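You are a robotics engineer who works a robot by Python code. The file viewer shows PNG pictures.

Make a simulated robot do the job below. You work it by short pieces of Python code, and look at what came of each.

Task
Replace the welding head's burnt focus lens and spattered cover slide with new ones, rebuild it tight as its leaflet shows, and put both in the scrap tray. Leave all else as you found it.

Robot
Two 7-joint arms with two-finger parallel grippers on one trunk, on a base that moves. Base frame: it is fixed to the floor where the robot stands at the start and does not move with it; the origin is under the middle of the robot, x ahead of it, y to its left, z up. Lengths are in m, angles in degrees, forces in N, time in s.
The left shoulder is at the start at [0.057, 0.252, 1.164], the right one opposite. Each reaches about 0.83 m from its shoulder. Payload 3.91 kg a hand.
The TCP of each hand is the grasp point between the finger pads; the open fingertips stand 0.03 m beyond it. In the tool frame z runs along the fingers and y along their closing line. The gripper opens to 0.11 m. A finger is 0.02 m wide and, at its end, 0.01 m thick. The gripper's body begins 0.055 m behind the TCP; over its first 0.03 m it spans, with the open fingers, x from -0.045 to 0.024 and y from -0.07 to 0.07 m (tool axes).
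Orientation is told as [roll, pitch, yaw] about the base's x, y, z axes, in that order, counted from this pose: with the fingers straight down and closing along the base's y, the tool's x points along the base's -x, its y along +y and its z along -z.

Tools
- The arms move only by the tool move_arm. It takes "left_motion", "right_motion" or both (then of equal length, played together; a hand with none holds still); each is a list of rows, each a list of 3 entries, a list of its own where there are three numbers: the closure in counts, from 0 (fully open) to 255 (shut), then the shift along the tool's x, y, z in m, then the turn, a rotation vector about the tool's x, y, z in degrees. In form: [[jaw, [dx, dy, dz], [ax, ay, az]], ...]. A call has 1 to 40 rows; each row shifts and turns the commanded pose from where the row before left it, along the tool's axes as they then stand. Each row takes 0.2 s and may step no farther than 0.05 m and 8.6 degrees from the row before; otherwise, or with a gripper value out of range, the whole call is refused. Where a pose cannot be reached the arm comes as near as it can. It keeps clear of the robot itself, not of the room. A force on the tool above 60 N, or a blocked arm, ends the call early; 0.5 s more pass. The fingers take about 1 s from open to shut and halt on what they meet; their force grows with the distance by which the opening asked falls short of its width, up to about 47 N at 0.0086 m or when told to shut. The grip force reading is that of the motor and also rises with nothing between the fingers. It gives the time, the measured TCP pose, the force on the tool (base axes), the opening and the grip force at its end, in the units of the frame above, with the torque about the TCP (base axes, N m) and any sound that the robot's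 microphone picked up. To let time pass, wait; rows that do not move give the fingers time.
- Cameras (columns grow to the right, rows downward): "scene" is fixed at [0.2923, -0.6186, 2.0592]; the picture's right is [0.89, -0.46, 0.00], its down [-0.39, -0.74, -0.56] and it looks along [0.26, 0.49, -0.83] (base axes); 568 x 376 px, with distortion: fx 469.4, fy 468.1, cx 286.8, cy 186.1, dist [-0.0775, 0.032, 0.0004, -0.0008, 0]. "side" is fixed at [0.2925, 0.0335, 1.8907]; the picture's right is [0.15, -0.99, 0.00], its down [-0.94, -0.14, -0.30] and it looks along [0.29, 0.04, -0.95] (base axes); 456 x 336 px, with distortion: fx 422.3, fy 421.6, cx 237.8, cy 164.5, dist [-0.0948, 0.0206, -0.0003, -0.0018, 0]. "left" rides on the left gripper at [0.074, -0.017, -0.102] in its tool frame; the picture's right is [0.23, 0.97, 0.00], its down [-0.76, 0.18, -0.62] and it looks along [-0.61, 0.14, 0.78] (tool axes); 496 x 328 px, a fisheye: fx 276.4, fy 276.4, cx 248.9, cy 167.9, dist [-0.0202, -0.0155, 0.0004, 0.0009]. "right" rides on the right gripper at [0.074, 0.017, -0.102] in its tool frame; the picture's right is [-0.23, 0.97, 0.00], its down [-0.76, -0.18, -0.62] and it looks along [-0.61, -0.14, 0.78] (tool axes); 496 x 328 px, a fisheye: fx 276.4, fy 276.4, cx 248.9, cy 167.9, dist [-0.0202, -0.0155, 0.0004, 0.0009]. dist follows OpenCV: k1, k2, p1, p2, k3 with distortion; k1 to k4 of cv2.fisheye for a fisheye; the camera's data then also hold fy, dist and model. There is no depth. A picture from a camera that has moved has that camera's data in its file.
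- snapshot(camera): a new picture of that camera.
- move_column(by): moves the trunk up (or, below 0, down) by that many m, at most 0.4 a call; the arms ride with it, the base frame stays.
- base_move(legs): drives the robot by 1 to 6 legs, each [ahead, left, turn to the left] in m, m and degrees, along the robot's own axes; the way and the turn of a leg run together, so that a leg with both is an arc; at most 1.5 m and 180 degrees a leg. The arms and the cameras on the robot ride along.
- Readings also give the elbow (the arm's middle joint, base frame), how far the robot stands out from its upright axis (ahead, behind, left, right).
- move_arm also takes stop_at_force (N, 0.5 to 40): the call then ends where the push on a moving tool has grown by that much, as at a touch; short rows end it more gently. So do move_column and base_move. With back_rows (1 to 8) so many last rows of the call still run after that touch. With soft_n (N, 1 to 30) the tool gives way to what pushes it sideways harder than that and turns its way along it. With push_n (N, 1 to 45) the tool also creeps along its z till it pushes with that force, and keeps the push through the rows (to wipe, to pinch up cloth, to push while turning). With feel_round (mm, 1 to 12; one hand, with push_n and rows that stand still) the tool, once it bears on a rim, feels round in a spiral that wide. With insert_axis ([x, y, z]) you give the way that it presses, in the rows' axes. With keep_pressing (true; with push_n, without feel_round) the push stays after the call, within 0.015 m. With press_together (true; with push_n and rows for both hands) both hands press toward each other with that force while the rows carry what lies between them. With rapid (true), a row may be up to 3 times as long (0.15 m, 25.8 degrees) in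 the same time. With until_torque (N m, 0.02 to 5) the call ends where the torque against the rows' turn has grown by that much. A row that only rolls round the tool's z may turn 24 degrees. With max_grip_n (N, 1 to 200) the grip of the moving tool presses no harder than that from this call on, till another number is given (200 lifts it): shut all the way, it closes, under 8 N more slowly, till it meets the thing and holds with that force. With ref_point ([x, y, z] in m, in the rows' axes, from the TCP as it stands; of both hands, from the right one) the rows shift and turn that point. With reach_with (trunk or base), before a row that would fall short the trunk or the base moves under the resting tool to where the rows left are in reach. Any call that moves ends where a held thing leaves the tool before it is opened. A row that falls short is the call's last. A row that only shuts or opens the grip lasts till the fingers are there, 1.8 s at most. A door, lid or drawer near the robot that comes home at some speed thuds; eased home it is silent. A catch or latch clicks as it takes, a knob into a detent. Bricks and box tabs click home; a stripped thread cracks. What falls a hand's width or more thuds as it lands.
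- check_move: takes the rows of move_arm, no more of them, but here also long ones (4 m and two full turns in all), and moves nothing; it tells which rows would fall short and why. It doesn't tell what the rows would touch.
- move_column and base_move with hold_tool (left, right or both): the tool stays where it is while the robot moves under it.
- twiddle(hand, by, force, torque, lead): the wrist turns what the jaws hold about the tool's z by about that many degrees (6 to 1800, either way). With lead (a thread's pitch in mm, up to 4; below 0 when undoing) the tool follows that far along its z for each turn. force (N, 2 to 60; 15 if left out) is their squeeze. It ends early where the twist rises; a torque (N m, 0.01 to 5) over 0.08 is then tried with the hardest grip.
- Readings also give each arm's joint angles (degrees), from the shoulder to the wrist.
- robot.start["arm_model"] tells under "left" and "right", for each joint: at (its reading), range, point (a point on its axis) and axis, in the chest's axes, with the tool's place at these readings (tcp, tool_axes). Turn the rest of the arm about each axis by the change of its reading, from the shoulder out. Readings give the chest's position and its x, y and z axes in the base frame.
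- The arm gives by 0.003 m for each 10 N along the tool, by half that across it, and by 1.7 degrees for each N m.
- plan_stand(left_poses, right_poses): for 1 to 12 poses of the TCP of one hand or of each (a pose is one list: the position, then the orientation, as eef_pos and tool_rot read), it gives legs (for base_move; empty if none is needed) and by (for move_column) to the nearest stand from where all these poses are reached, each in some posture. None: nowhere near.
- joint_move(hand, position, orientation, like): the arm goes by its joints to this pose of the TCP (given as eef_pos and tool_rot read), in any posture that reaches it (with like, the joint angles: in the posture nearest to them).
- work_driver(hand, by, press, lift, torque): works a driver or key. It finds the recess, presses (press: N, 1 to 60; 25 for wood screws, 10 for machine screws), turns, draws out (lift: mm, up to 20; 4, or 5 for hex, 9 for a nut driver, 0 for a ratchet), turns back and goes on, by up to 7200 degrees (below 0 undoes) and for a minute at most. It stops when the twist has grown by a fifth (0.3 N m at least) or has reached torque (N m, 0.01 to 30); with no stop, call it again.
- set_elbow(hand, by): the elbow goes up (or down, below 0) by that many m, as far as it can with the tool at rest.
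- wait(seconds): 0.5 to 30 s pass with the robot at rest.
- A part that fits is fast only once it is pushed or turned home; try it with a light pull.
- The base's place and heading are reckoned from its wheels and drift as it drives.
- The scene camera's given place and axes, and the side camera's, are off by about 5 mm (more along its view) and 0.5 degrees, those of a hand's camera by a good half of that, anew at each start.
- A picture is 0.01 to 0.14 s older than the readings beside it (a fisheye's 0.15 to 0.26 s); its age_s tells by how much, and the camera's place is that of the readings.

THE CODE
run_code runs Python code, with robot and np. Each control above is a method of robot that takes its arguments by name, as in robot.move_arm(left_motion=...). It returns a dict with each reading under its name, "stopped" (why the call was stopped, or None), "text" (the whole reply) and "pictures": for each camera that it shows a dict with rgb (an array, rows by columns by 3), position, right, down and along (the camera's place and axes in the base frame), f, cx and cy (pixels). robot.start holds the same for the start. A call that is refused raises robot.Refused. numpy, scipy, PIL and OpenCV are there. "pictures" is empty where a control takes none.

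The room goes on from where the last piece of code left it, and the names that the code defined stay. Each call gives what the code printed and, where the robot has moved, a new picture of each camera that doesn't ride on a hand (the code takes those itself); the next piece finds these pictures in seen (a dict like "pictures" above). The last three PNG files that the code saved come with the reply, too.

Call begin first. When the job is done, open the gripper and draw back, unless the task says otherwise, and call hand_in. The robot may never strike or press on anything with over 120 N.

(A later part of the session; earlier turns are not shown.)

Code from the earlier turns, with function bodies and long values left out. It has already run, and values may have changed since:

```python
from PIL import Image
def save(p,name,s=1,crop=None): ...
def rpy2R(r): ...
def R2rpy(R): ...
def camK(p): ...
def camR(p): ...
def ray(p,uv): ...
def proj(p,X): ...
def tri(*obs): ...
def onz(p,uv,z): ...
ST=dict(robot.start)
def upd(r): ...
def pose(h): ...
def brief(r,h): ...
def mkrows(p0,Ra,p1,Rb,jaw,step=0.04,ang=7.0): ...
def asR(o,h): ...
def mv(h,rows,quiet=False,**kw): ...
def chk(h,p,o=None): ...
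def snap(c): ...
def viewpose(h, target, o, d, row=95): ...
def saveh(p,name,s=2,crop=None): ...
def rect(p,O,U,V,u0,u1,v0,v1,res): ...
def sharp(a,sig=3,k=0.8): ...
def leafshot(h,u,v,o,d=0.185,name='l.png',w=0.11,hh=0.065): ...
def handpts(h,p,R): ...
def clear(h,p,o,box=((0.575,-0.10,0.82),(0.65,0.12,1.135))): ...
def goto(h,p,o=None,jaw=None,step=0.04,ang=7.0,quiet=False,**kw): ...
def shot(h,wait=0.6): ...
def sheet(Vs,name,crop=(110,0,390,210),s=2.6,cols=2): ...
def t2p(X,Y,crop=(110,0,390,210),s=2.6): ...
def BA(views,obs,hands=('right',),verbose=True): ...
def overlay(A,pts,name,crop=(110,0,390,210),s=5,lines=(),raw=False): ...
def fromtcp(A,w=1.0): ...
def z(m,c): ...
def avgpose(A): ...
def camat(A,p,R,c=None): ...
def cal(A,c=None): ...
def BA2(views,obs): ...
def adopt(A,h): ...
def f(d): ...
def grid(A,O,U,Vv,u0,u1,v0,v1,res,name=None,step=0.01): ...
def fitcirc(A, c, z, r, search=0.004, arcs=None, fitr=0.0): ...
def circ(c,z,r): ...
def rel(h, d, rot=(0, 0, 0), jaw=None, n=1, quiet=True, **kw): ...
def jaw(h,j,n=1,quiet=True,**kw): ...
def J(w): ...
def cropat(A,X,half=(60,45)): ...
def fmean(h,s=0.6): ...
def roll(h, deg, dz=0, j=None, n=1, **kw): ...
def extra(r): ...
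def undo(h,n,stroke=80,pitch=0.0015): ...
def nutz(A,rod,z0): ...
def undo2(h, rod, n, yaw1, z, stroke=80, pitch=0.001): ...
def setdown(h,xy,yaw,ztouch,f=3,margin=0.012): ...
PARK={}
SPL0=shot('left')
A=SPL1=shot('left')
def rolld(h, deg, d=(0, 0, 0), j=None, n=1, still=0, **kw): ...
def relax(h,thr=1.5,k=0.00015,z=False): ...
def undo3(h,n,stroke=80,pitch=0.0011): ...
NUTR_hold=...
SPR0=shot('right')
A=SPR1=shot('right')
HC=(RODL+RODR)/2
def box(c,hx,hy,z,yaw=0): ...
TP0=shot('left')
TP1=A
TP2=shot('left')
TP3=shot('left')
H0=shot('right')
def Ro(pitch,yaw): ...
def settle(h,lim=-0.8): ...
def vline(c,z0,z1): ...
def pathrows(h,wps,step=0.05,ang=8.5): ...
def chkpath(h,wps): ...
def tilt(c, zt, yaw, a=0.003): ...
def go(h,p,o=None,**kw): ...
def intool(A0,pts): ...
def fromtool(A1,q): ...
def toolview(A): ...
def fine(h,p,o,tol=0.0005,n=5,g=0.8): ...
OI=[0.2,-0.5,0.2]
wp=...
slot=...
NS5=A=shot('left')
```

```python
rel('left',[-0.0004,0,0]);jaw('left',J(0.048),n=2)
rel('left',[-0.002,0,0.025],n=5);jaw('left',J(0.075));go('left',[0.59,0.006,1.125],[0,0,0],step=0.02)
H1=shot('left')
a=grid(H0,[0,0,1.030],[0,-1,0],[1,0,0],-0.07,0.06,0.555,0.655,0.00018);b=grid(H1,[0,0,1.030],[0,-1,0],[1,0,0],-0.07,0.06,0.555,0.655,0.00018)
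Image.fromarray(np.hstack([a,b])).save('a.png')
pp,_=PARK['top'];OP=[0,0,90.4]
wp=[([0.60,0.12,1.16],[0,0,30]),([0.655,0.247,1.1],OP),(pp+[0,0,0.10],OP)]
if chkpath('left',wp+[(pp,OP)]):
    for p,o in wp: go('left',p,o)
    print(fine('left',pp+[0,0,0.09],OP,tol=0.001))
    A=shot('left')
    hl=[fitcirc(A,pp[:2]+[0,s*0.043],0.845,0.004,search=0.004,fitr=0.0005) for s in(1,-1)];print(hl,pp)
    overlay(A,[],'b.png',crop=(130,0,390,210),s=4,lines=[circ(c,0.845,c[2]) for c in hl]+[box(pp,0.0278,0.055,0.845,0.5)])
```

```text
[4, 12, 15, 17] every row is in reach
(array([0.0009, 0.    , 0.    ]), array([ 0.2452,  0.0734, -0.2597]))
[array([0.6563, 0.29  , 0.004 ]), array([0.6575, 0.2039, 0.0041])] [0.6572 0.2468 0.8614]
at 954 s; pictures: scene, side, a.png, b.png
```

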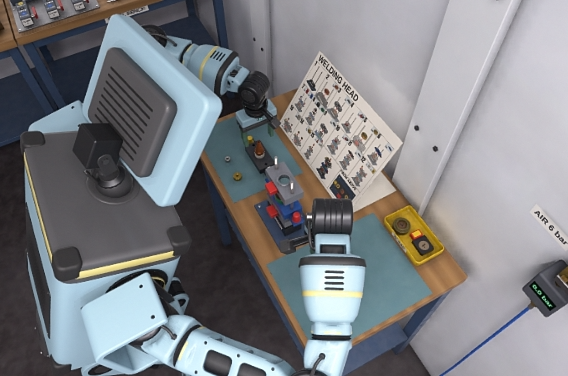

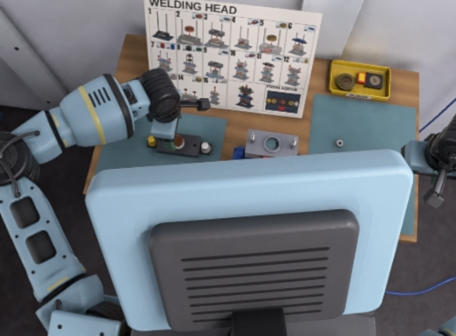

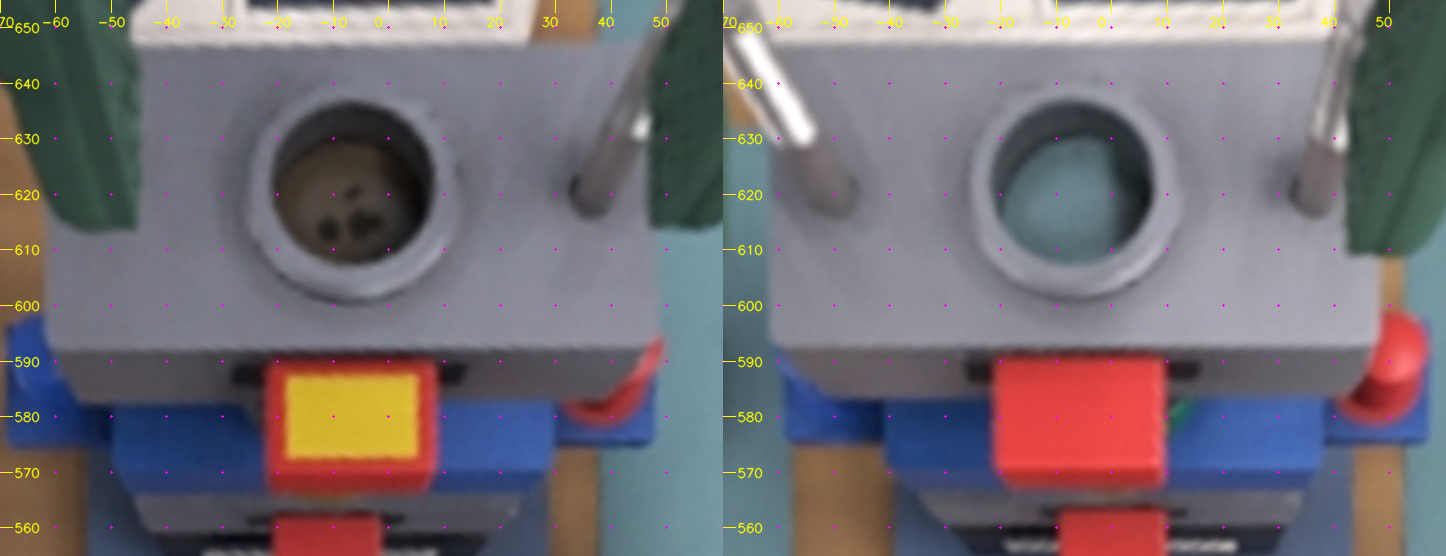

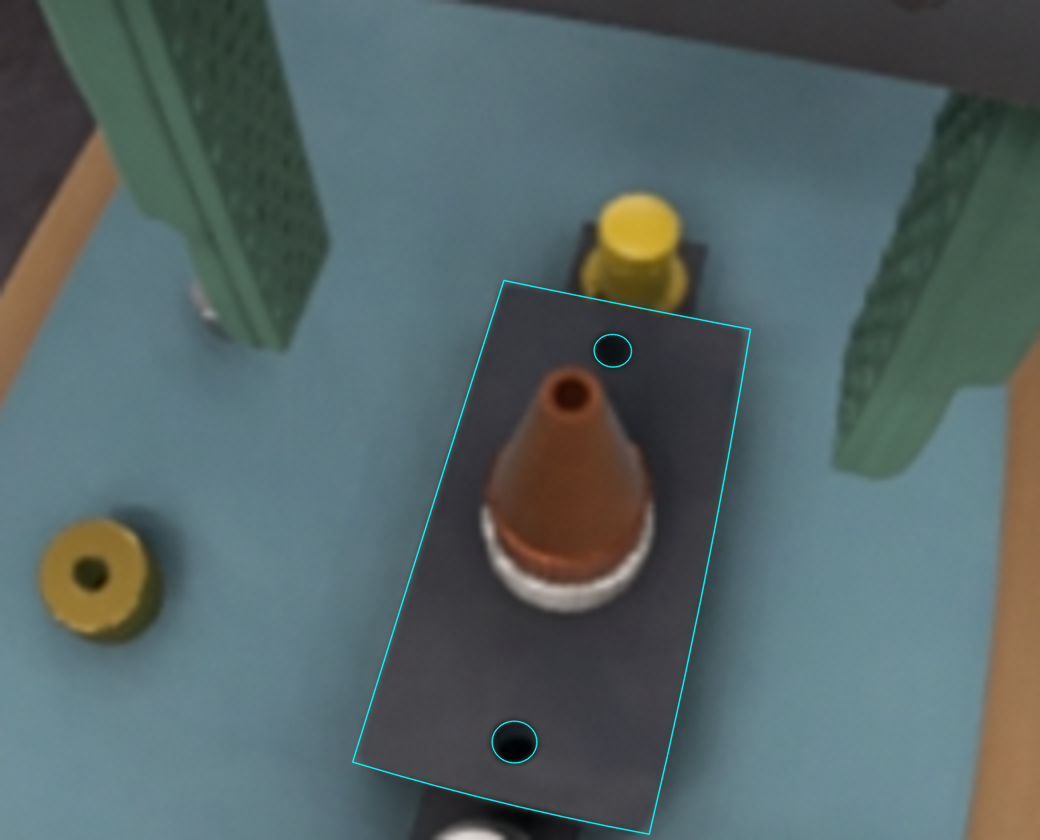

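```python
OP=[-0.2,-0.2,90.6]
go('left',pp+[0,0,0.02],OP,step=0.015);print(fine('left',pp+[0,0,0.012],OP))
r=rel('left',[0,0,-0.0115],n=6,stop_at_force=3,quiet=False)
jaw('left',255,max_grip_n=200,quiet=False)
TP5=shot('left');print(cal(TP5)['tcp'],R2rpy(cal(TP5)['R']),fmean('left'))
rel('left',[0,0,0.04],n=8)
TP6=shot('left');print(fmean('left'))
for A in(TP1,TP2,TP3,TP5,TP6):
    B=toolview(A);print(fitcirc(B,(-0.043,0),-0.0165,0.004,search=0.003,fitr=0.0005),fitcirc(B,(0,0),-0.0165,0.016,search=0.003,arcs=[(120,240)]))
sheet([TP2,TP6],'a.png')
```

```text
(array([-0.0004, -0.0005, -0.0003]), array([-0.0533,  0.0844,  0.0804]))
t=961.0 left pos=[0.6564 0.2471 0.8619] rot=[-0.3, -0.2, 90.5] F=[-0.9, 0.0, -0.3] T=[-0.01, -0.04, 0.01] open=0.0749 grip=0.0 stop=None
   | left joints allow a turn about the tool's z of: [310.0, -30.0]
t=961.9 left pos=[0.6566 0.2471 0.8619] rot=[-0.2, -0.2, 90.5] F=[0.0, -1.0, 0.1] T=[0.14, -0.21, -0.04] open=0.0555 grip=46.8 stop=None
   | left joints allow a turn about the tool's z of: [310.0, -30.0]
[0.6565 0.2478 0.862 ] [-0.2024 -0.2697 90.5357] (array([ 0.2,  0.7, -0.2]), array([ 0.32, -0.12,  0.03]))
(array([ 0.7,  0.2, -5.5]), array([-0.01,  0.01, -0.01]))
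[-0.043  -0.0004  0.0042] [ 0.0004 -0.0003  0.016 ]
[-0.0429 -0.0004  0.0042] [ 0.0004 -0.0003  0.016 ]
[-0.0429 -0.0005  0.0043] [ 0.0005 -0.0003  0.016 ]
[-0.044  -0.0005  0.0042] [-0.0007 -0.0004  0.016 ]
[-0.044  -0.0004  0.0043] [-0.0007 -0.0004  0.016 ]
at 966 s; pictures: scene, side, a.png
```

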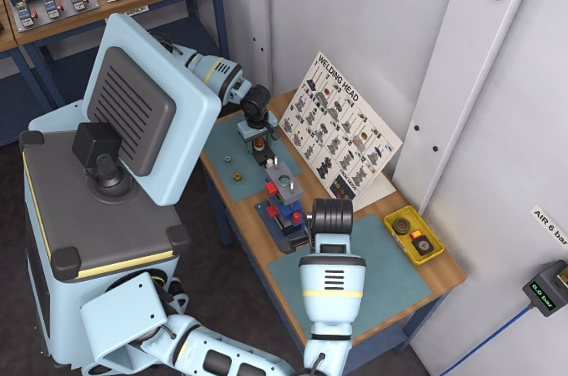

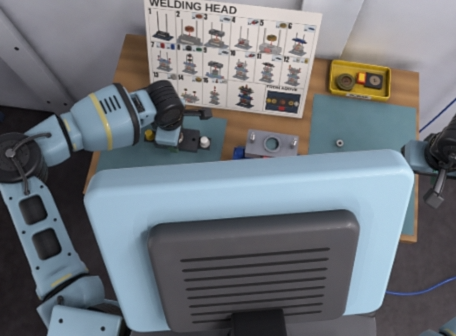

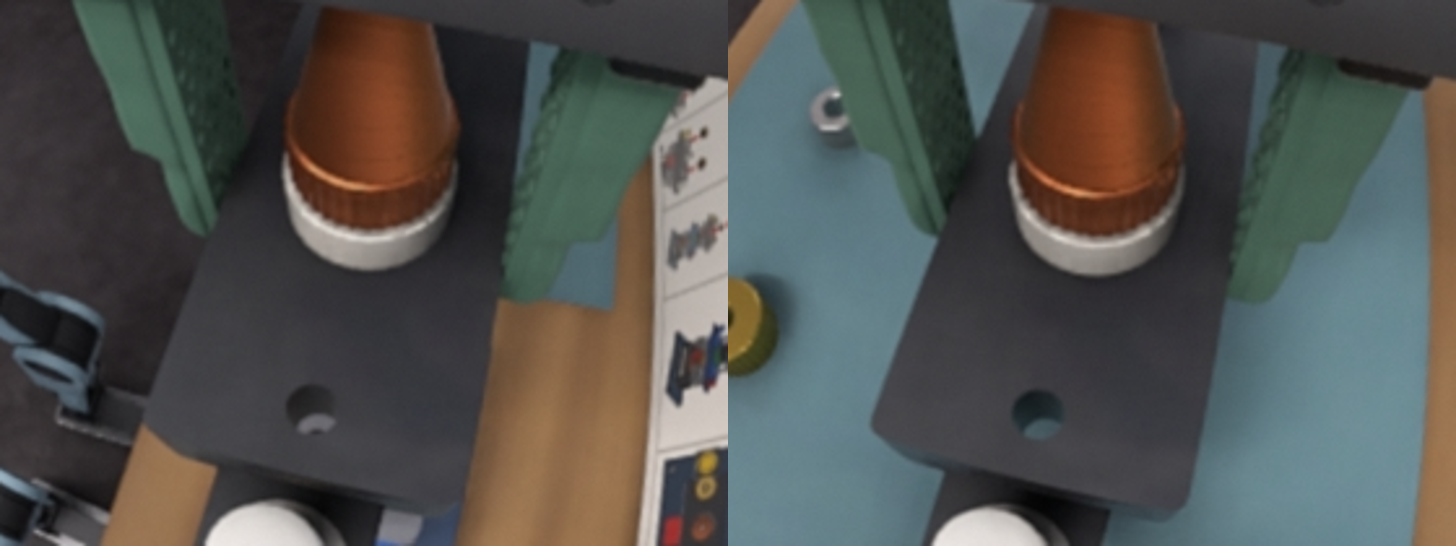

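```python
OP=[-0.25,-0.2,89.9]
go('left',[0.655,0.247,1.155],OP,step=0.03)
go('left',[0.6203,0.0075,1.155],OP,step=0.025)
go('left',[0.6203,0.0075,1.127],OP,step=0.008)
print(fine('left',[0.6203,0.0075,1.1245],OP))
TP7=shot('left');print(cal(TP7)['tcp'],R2rpy(cal(TP7)['R']))
r=rel('left',[0,0,-0.013],n=13,stop_at_force=5,quiet=False)
TP8=shot('left');print(cal(TP8)['tcp'],R2rpy(cal(TP8)['R']),fmean('left'))
sheet([TP2,TP7,TP1,TP8],'a.png',crop=(200,0,330,100),s=5.5)
```

```text
(array([-0.    ,  0.0008, -0.0006]), array([-0.1012, -0.0065,  0.1433]))
[0.6203 0.0068 1.1251] [-0.237  -0.3016 89.7573]
t=981.2 left pos=[0.6206 0.0081 1.111 ] rot=[-0.3, -0.3, 89.8] F=[-1.0, 0.8, -6.3] T=[-0.01, 0.03, 0.04] open=0.0555 grip=47.1 stop=None
   | left joints allow a turn about the tool's z of: [340.0, -10.0]
[0.6196 0.0079 1.1113] [-0.1344 -0.3118 89.8304] (array([-1. , -0.3, -6.5]), array([-0.03,  0.02,  0.05]))
at 982 s; pictures: scene, side, a.png
```

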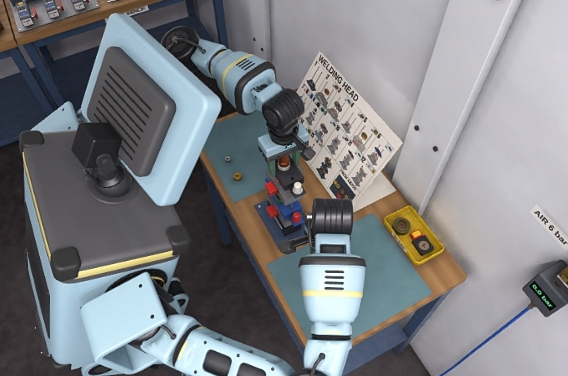

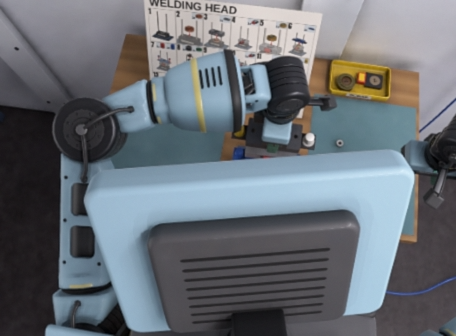

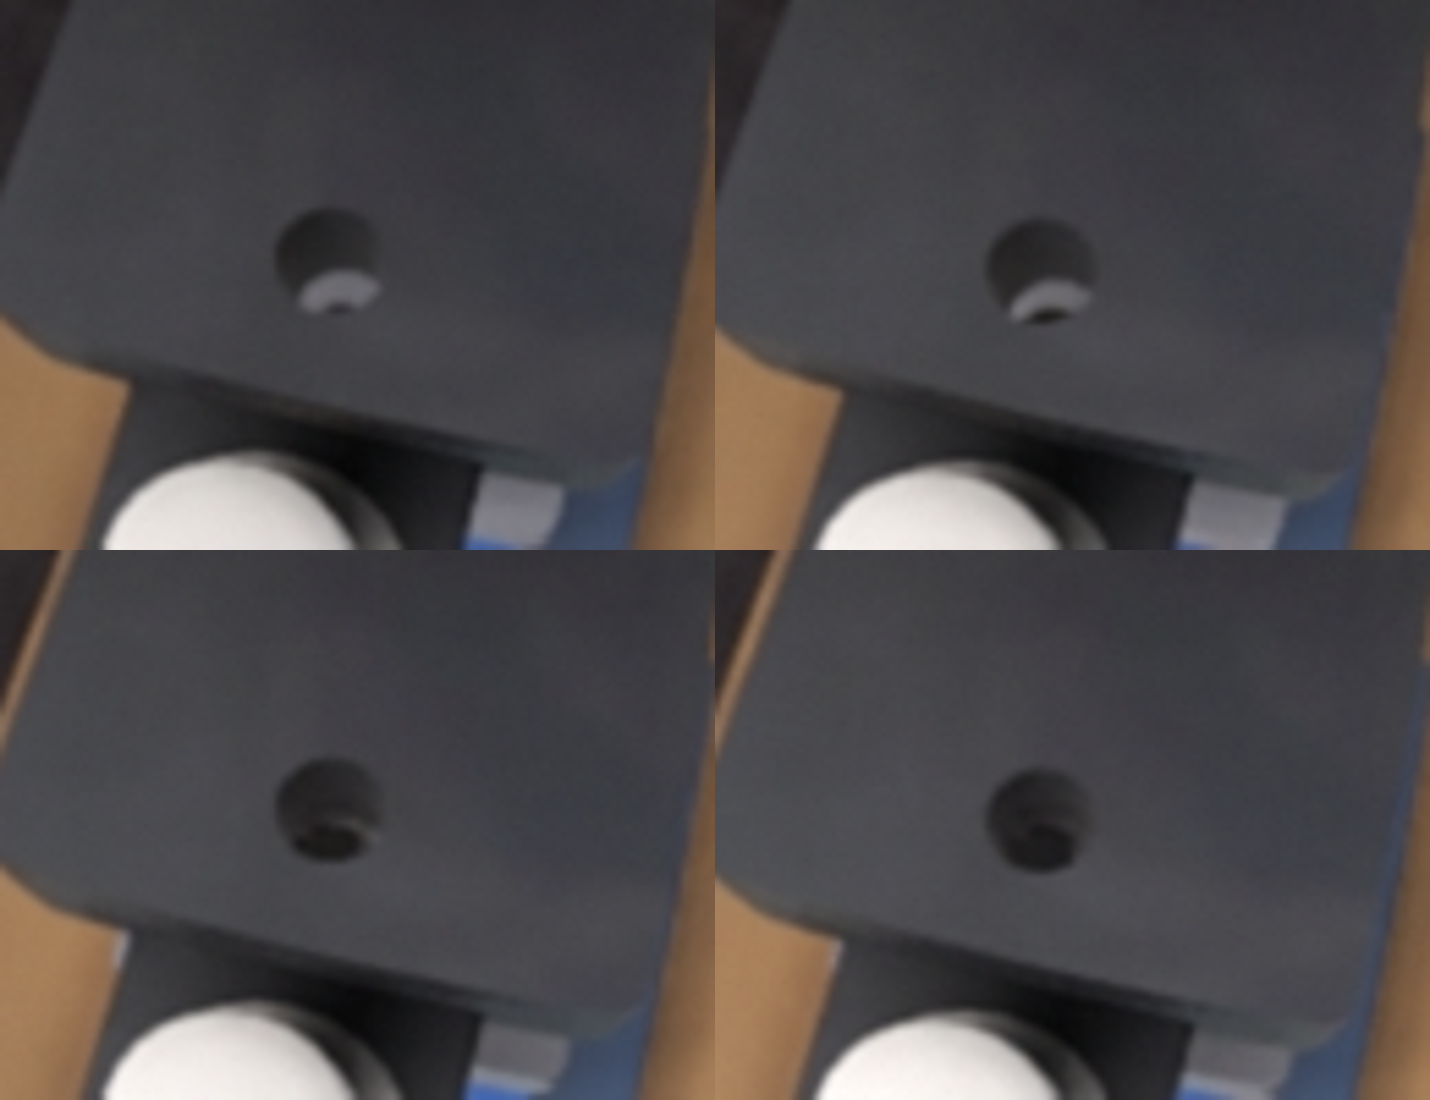

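```python
for dz in(0.016,0.016,0.014):
    r=rel('left',[0,0,-dz],n=int(dz/0.0013),stop_at_force=10);F,T,d=relax('left');print(ST['left_eef_pos'],ST['left_tool_rot'],F,T,bool(r['stopped']))
    if r['stopped']:break
settle('left',0)
TP9=shot('left');print(cal(TP9)['tcp'],cal(TP0)['tcp'])
sheet([TP0,TP9],'a.png')
```

```text
[0.6216, 0.0079, 1.0959] [-0.3, -0.3, 89.8] [-1.  -0.4 -5.6] [-0.02  0.03 -0.01] False
[0.6213, 0.0061, 1.0811] [-0.3, -0.4, 89.7] [ 0.3 -3.8 -4.1] [-0.1  0.   0. ] False
[0.6207, 0.0072, 1.0699] [-0.2, -0.4, 89.7] [-0.8  0.9  3. ] [0.02 0.15 0.02] False
[0.3 0.9 3.1] [0.04 0.12 0.01]
[0.6204 0.0076 1.07  ] [0.62   0.0062 1.0694]
at 993 s; pictures: scene, side, a.png
```

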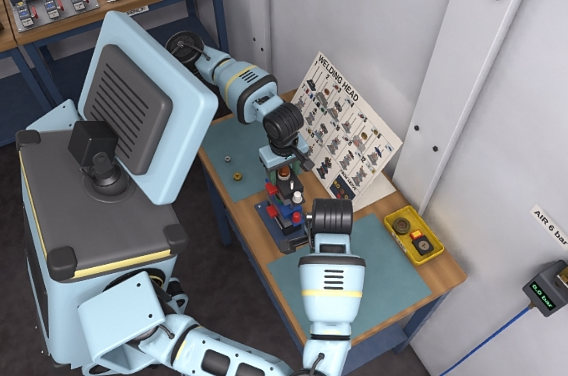

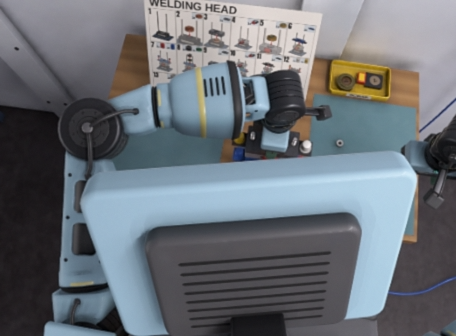

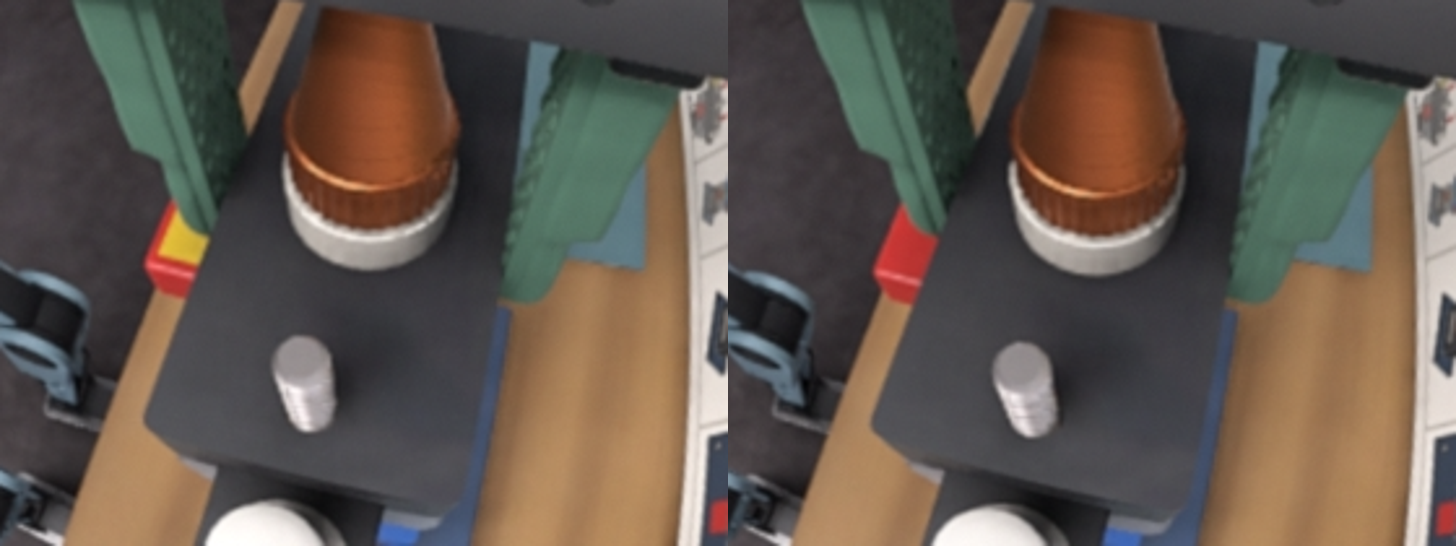

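```python
rel('left',[0,0,0.0008]);jaw('left',J(0.075),n=2)
rel('left',[0,0,0.10],n=8)
go('left',[0.57,0.26,1.15],[0,0,0],jaw=J(0.034))
def pickround(h,xy,ztop,rad,zg,grip):
    go(h,[*xy,0.93],[0,0,0]);go(h,[*xy,0.885],[0,0,0],step=0.015)
    A=shot(h);c=fitcirc(A,xy,ztop,rad,search=0.006);print('found',c,'hand',cal(A)['tcp'])
    im=overlay(A,[],None,crop=cropat(A,[*c[:2],ztop],(50,50)),s=6,lines=[circ(c,ztop,rad)])
    if np.linalg.norm(c[:2]-xy)>0.003: Image.fromarray(im).save('a.png');raise RuntimeError('moved')
    go(h,[*c[:2],zg+0.012],[0,0,0],step=0.01);print(fine(h,[*c[:2],zg+0.008],[0,0,0]))
    r=rel(h,[0,0,-0.008],n=5,stop_at_force=3)
    jaw(h,255,max_grip_n=grip,quiet=False);G=shot(h);print(cal(G)['tcp'],R2rpy(cal(G)['R']))
    rel(h,[0,0,0.04],n=5);return im,G,shot(h)
im,G,SPL2=pickround('left',np.array([0.5605,0.2893]),0.8335,0.009,0.8555,20)
for A in(SPL1,SPL2): print(fitcirc(toolview(A),(0,0),-0.0215,0.009,search=0.003),fitcirc(toolview(A),(0,0),-0.0215,0.0045,search=0.003,fitr=0.0005))
sheet([SPL1,SPL2],'b.png',crop=(200,80,300,170),s=7);Image.fromarray(im).save('a.png')
```

```text
found [0.5599 0.2891 0.009 ] hand [0.5613 0.29   0.8842]
(array([-0.0002,  0.0004,  0.0008]), array([-0.1143, -0.0059,  0.2104]))
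t=1009.5 left pos=[0.5606 0.2903 0.8546] rot=[0.1, 0.0, 0.3] F=[-0.5, 1.1, -0.4] T=[-0.03, 0.02, 0.0] open=0.0169 grip=17.9 stop=None
   | left joints allow a turn about the tool's z of: [230.0, -110.0]
[0.5606 0.2894 0.8548] [0.1132 0.0077 0.2832]
[-0.0004  0.0001  0.009 ] [-0.0002 -0.0003  0.0041]
[0.0003 0.0007 0.009 ] [0.0018 0.0003 0.0038]
at 1012 s; pictures: scene, side, b.png, a.png
```

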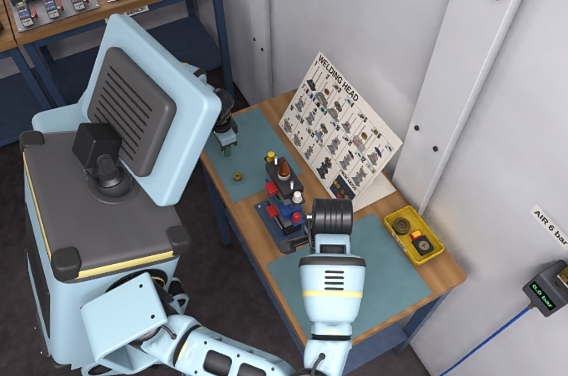

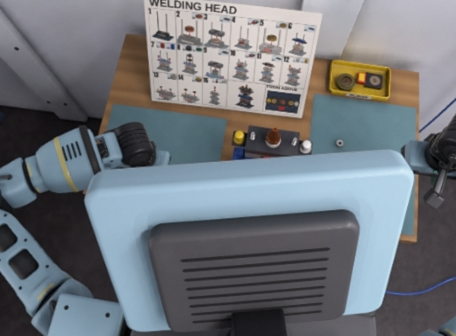

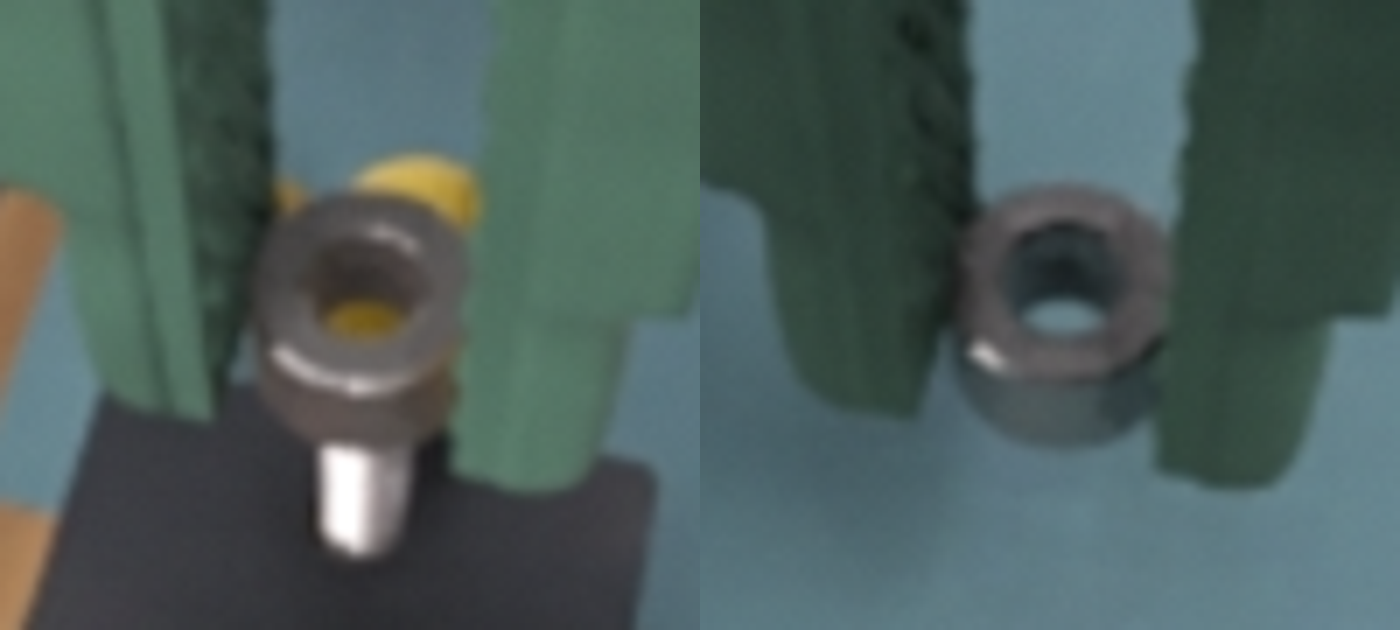

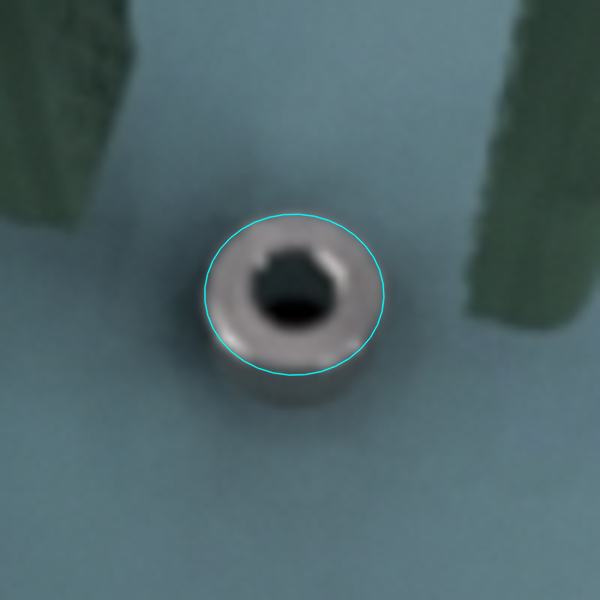

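```python
go('left',[0.565,0.27,1.15],[0,0,10]);go('left',[0.6198,0.0496,1.16],[0,0,90])
go('left',[0.6198,0.0496,1.121],[0,0,90],step=0.01);print(fine('left',[0.6198,0.0496,1.118],[0,0,90]))
SPL3=shot('left');print(cal(SPL3)['tcp'],cal(SPL1)['tcp'])
r=rel('left',[0,0,-0.013],n=13,stop_at_force=3,quiet=False)
SPL4=shot('left');print(cal(SPL4)['tcp'],fmean('left'))
sheet([SPL1,SPL3,SPL4],'b.png',crop=(210,70,290,160),s=6,cols=3)
```

```text
(array([ 0.0001,  0.0012, -0.0004]), array([-0.0573, -0.0103, -0.1486]))
[0.6197 0.0484 1.1184] [0.6196 0.0497 1.1187]
t=1027.3 left pos=[0.6202 0.0493 1.1049] rot=[0.0, -0.1, 90.2] F=[0.3, 1.2, 0.8] T=[0.04, -0.01, 0.04] open=0.0169 grip=18.1 stop=None
   | left joints allow a turn about the tool's z of: [330.0, -10.0]
[0.6207 0.0486 1.1056] (array([-0.1,  0. , -0.6]), array([0.  , 0.01, 0.04]))
at 1029 s; pictures: scene, side, b.png
```

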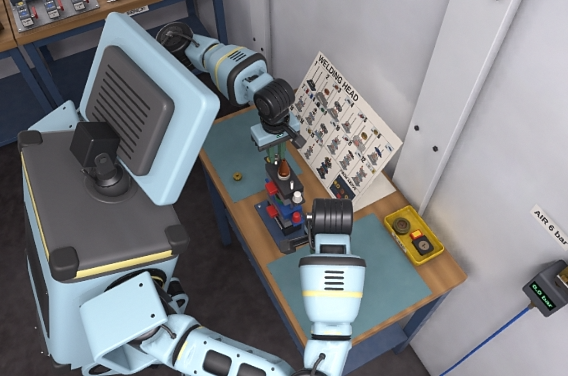

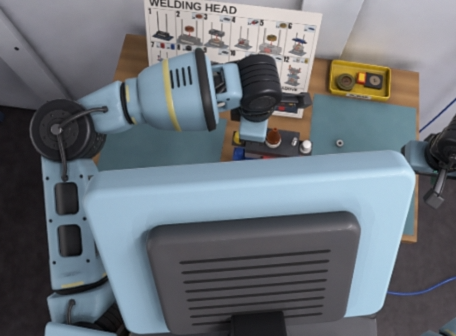

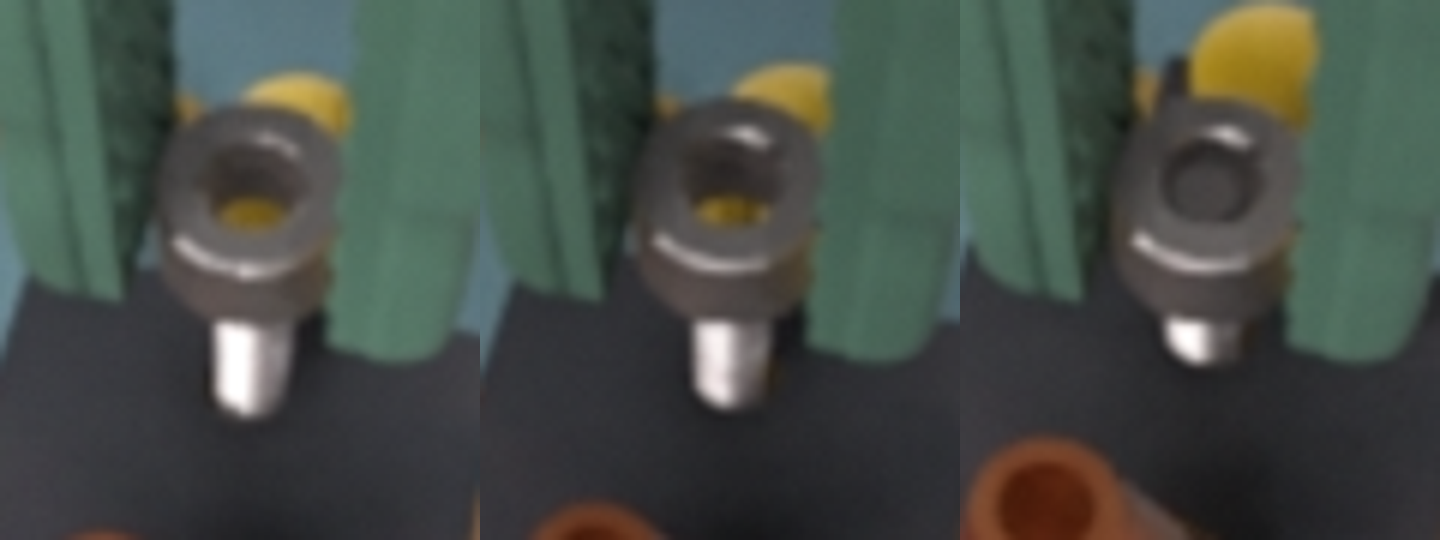

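```python
r=rel('left',[0,0.0003,-0.024],n=20,stop_at_force=4,quiet=False)
SPL5=shot('left');print(cal(SPL5)['tcp'],cal(SPL0)['tcp'])
jaw('left',J(0.034),n=2);rel('left',[0,0,0.03],n=5);SPL6=shot('left')
rel('left',[0,0,0.05],n=3);go('left',[0.57,0.26,1.15],[0,0,0])
go('right',[0.70,-0.21,1.08],[0,0,0],jaw=J(0.034))
im,G,SPR2=pickround('right',np.array([0.727,-0.1802]),0.8335,0.009,0.8555,20)
for A in(SPR1,SPR2): print(fitcirc(toolview(A),(0,0),-0.0215,0.009,search=0.003))
sheet([SPL5,SPL6,SPR1,SPR2],'b.png',crop=(200,70,320,170),s=6)
```

```text
t=1033.1 left pos=[0.6202 0.0495 1.0846] rot=[-0.1, -0.1, 90.2] F=[-1.0, -0.3, -0.4] T=[0.01, 0.07, -0.01] open=0.0169 grip=17.9 stop=stopped in row 20 (left hand): the force on the tool changed by as much as was asked; the commanded pose now lies on the row's line, as far along as the tool got
   | left joints allow a turn about the tool's z of: [330.0, -10.0]
   | stopped in row 20 (left hand): the force on the tool changed by as much as was asked; the commanded pose now lies on the row's line, as far along as the tool got
[0.6198 0.0495 1.0848] [0.6193 0.0503 1.0863]
found [ 0.7253 -0.1796  0.009 ] hand [ 0.7265 -0.1808  0.8859]
(array([ 0.0003, -0.0016, -0.0002]), array([-0.0907,  0.2463,  0.041 ]))
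t=1054.0 right pos=[ 0.7242 -0.1786  0.8544] rot=[0.1, -0.2, 0.0] F=[-0.1, 0.4, 0.0] T=[-0.01, -0.03, 0.0] open=0.0173 grip=17.4 stop=None
   | right joints allow a turn about the tool's z of: [310.0, -40.0]
[ 0.7246 -0.1778  0.8551] [ 0.1244 -0.1965  0.0117]
[-0.0024 -0.0003  0.009 ]
[0.0008 0.0006 0.009 ]
at 1057 s; pictures: scene, side, b.png
```

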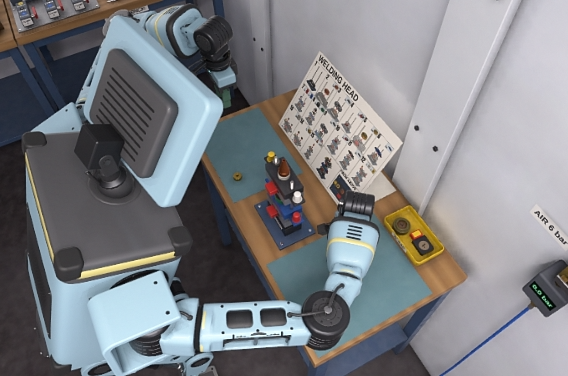

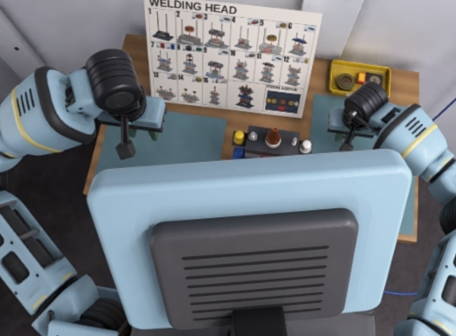

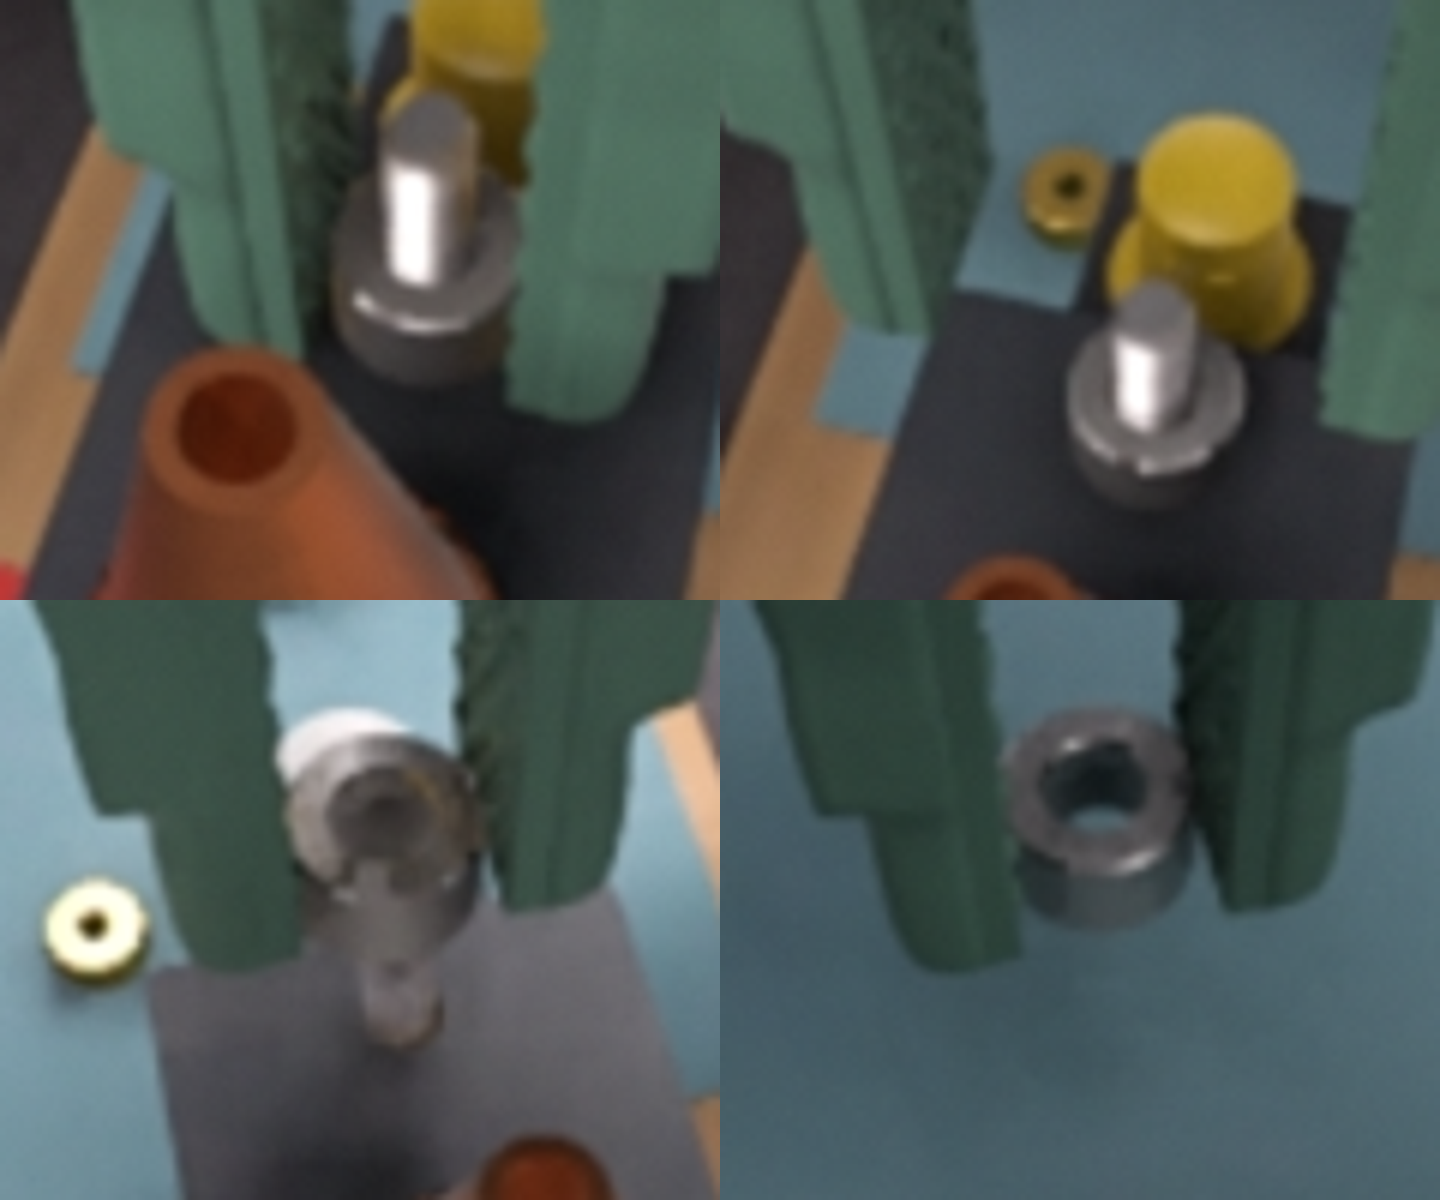

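```python
go('right',[0.70,-0.2,1.15],[0,0,-10]);go('right',[0.6202,-0.036,1.16],[0,0,-90])
go('right',[0.6202,-0.036,1.121],[0,0,-90],step=0.01);print(fine('right',[0.6202,-0.036,1.118],[0,0,-90]))
SPR3=shot('right');print(cal(SPR3)['tcp'],cal(SPR1)['tcp'],cal(SPR0)['tcp'])
r=rel('right',[0,0,-0.013],n=13,stop_at_force=3,quiet=False)
SPR4=shot('right');print(cal(SPR4)['tcp'],fmean('right'))
sheet([SPR1,SPR3,SPR4],'b.png',crop=(215,70,295,160),s=6,cols=3)
```

```text
(array([ 0.0003,  0.0003, -0.0009]), array([ 0.0092, -0.1781,  0.0193]))
[ 0.6199 -0.0363  1.1189] [ 0.6214 -0.0383  1.1183] [ 0.62   -0.0387  1.0851]
t=1068.5 right pos=[ 0.62   -0.0355  1.1053] rot=[-0.2, -0.1, -90.0] F=[-0.6, 0.5, -0.3] T=[-0.03, -0.02, 0.0] open=0.0168 grip=17.7 stop=None
   | right joints allow a turn about the tool's z of: [220.0, -150.0]
[ 0.6198 -0.0358  1.1058] (array([ 0.2,  0.2, -0.6]), array([0.01, 0.02, 0.01]))
at 1070 s; pictures: scene, side, b.png
```

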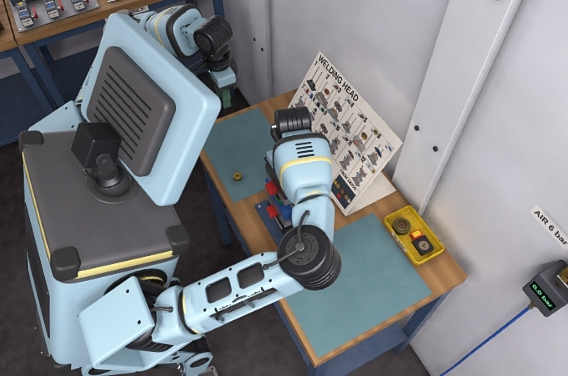

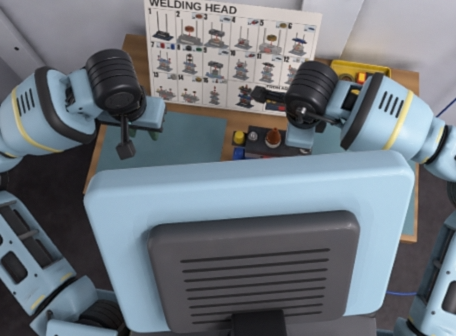

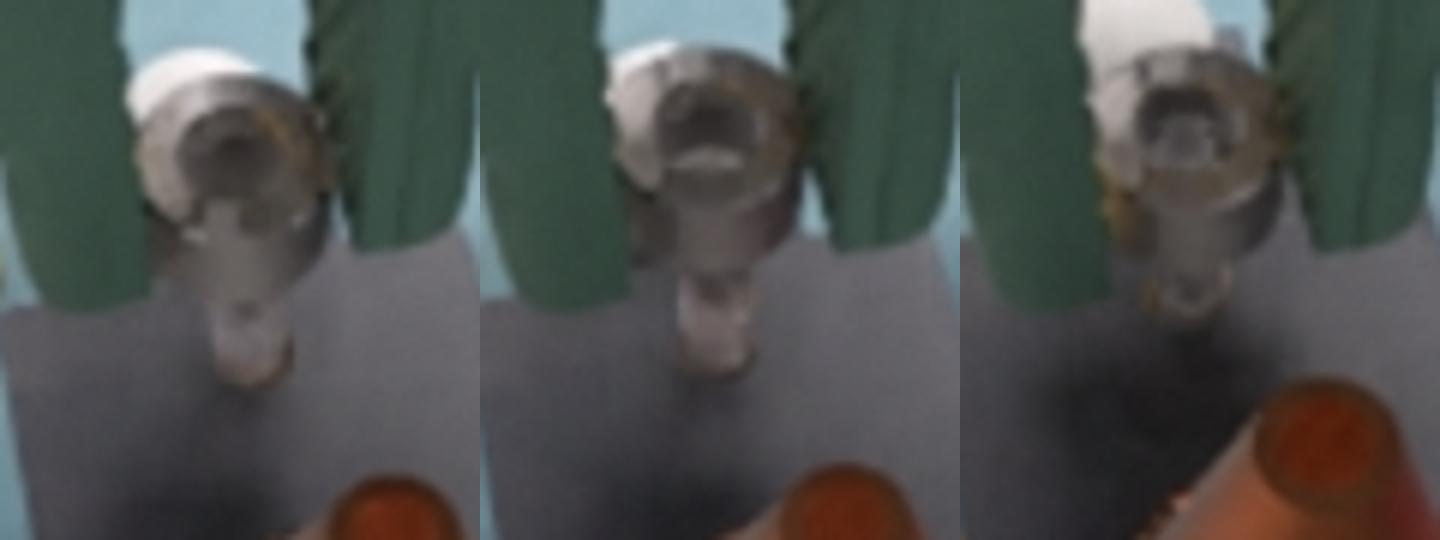

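```python
r=rel('right',[0,0,-0.024],n=20,stop_at_force=4,quiet=False)
SPR5=shot('right');print(cal(SPR5)['tcp'])
jaw('right',J(0.036),n=2);rel('right',[0,0,0.03],n=5);SPR6=shot('right')
rel('right',[0,0,0.05],n=3);go('right',[0.67,-0.19,1.15],[0,0,0],jaw=J(0.042))
im,G,NUTR2=pickround('right',np.array([0.6738,-0.1766]),0.8355,0.0127,0.8545,25)
for A in(NUTR_hold,NUTR2): print(fitcirc(toolview(A),(0,0),-0.0185,0.0127,search=0.003))
sheet([SPR5,SPR6,NUTR_hold,NUTR2],'b.png',crop=(200,70,320,170),s=6)
```

```text
t=1074.5 right pos=[ 0.6209 -0.0363  1.0847] rot=[-0.2, -0.1, -90.0] F=[0.0, -0.2, 0.2] T=[-0.02, 0.02, 0.0] open=0.0168 grip=17.9 stop=stopped in row 20 (right hand): the force on the tool changed by as much as was asked; the commanded pose now lies on the row's line, as far along as the tool got
   | right joints allow a turn about the tool's z of: [220.0, -150.0]
   | stopped in row 20 (right hand): the force on the tool changed by as much as was asked; the commanded pose now lies on the row's line, as far along as the tool got
[ 0.6204 -0.0367  1.0845]
found [ 0.6745 -0.1771  0.0127] hand [ 0.6766 -0.1748  0.8851]
(array([-0.0004,  0.0002, -0.0003]), array([-0.0973, -0.0983,  0.138 ]))
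t=1093.3 right pos=[ 0.674  -0.1763  0.8543] rot=[0.0, -0.1, 0.3] F=[0.4, -0.3, 0.5] T=[-0.04, -0.01, 0.05] open=0.026 grip=22.2 stop=None
   | right joints allow a turn about the tool's z of: [300.0, -50.0]
[ 0.6736 -0.1761  0.8559] [-0.0505 -0.1254  0.3034]
[-0.0007 -0.0004  0.0127]
[-0.001   0.0003  0.0127]
at 1096 s; pictures: scene, side, b.png
```

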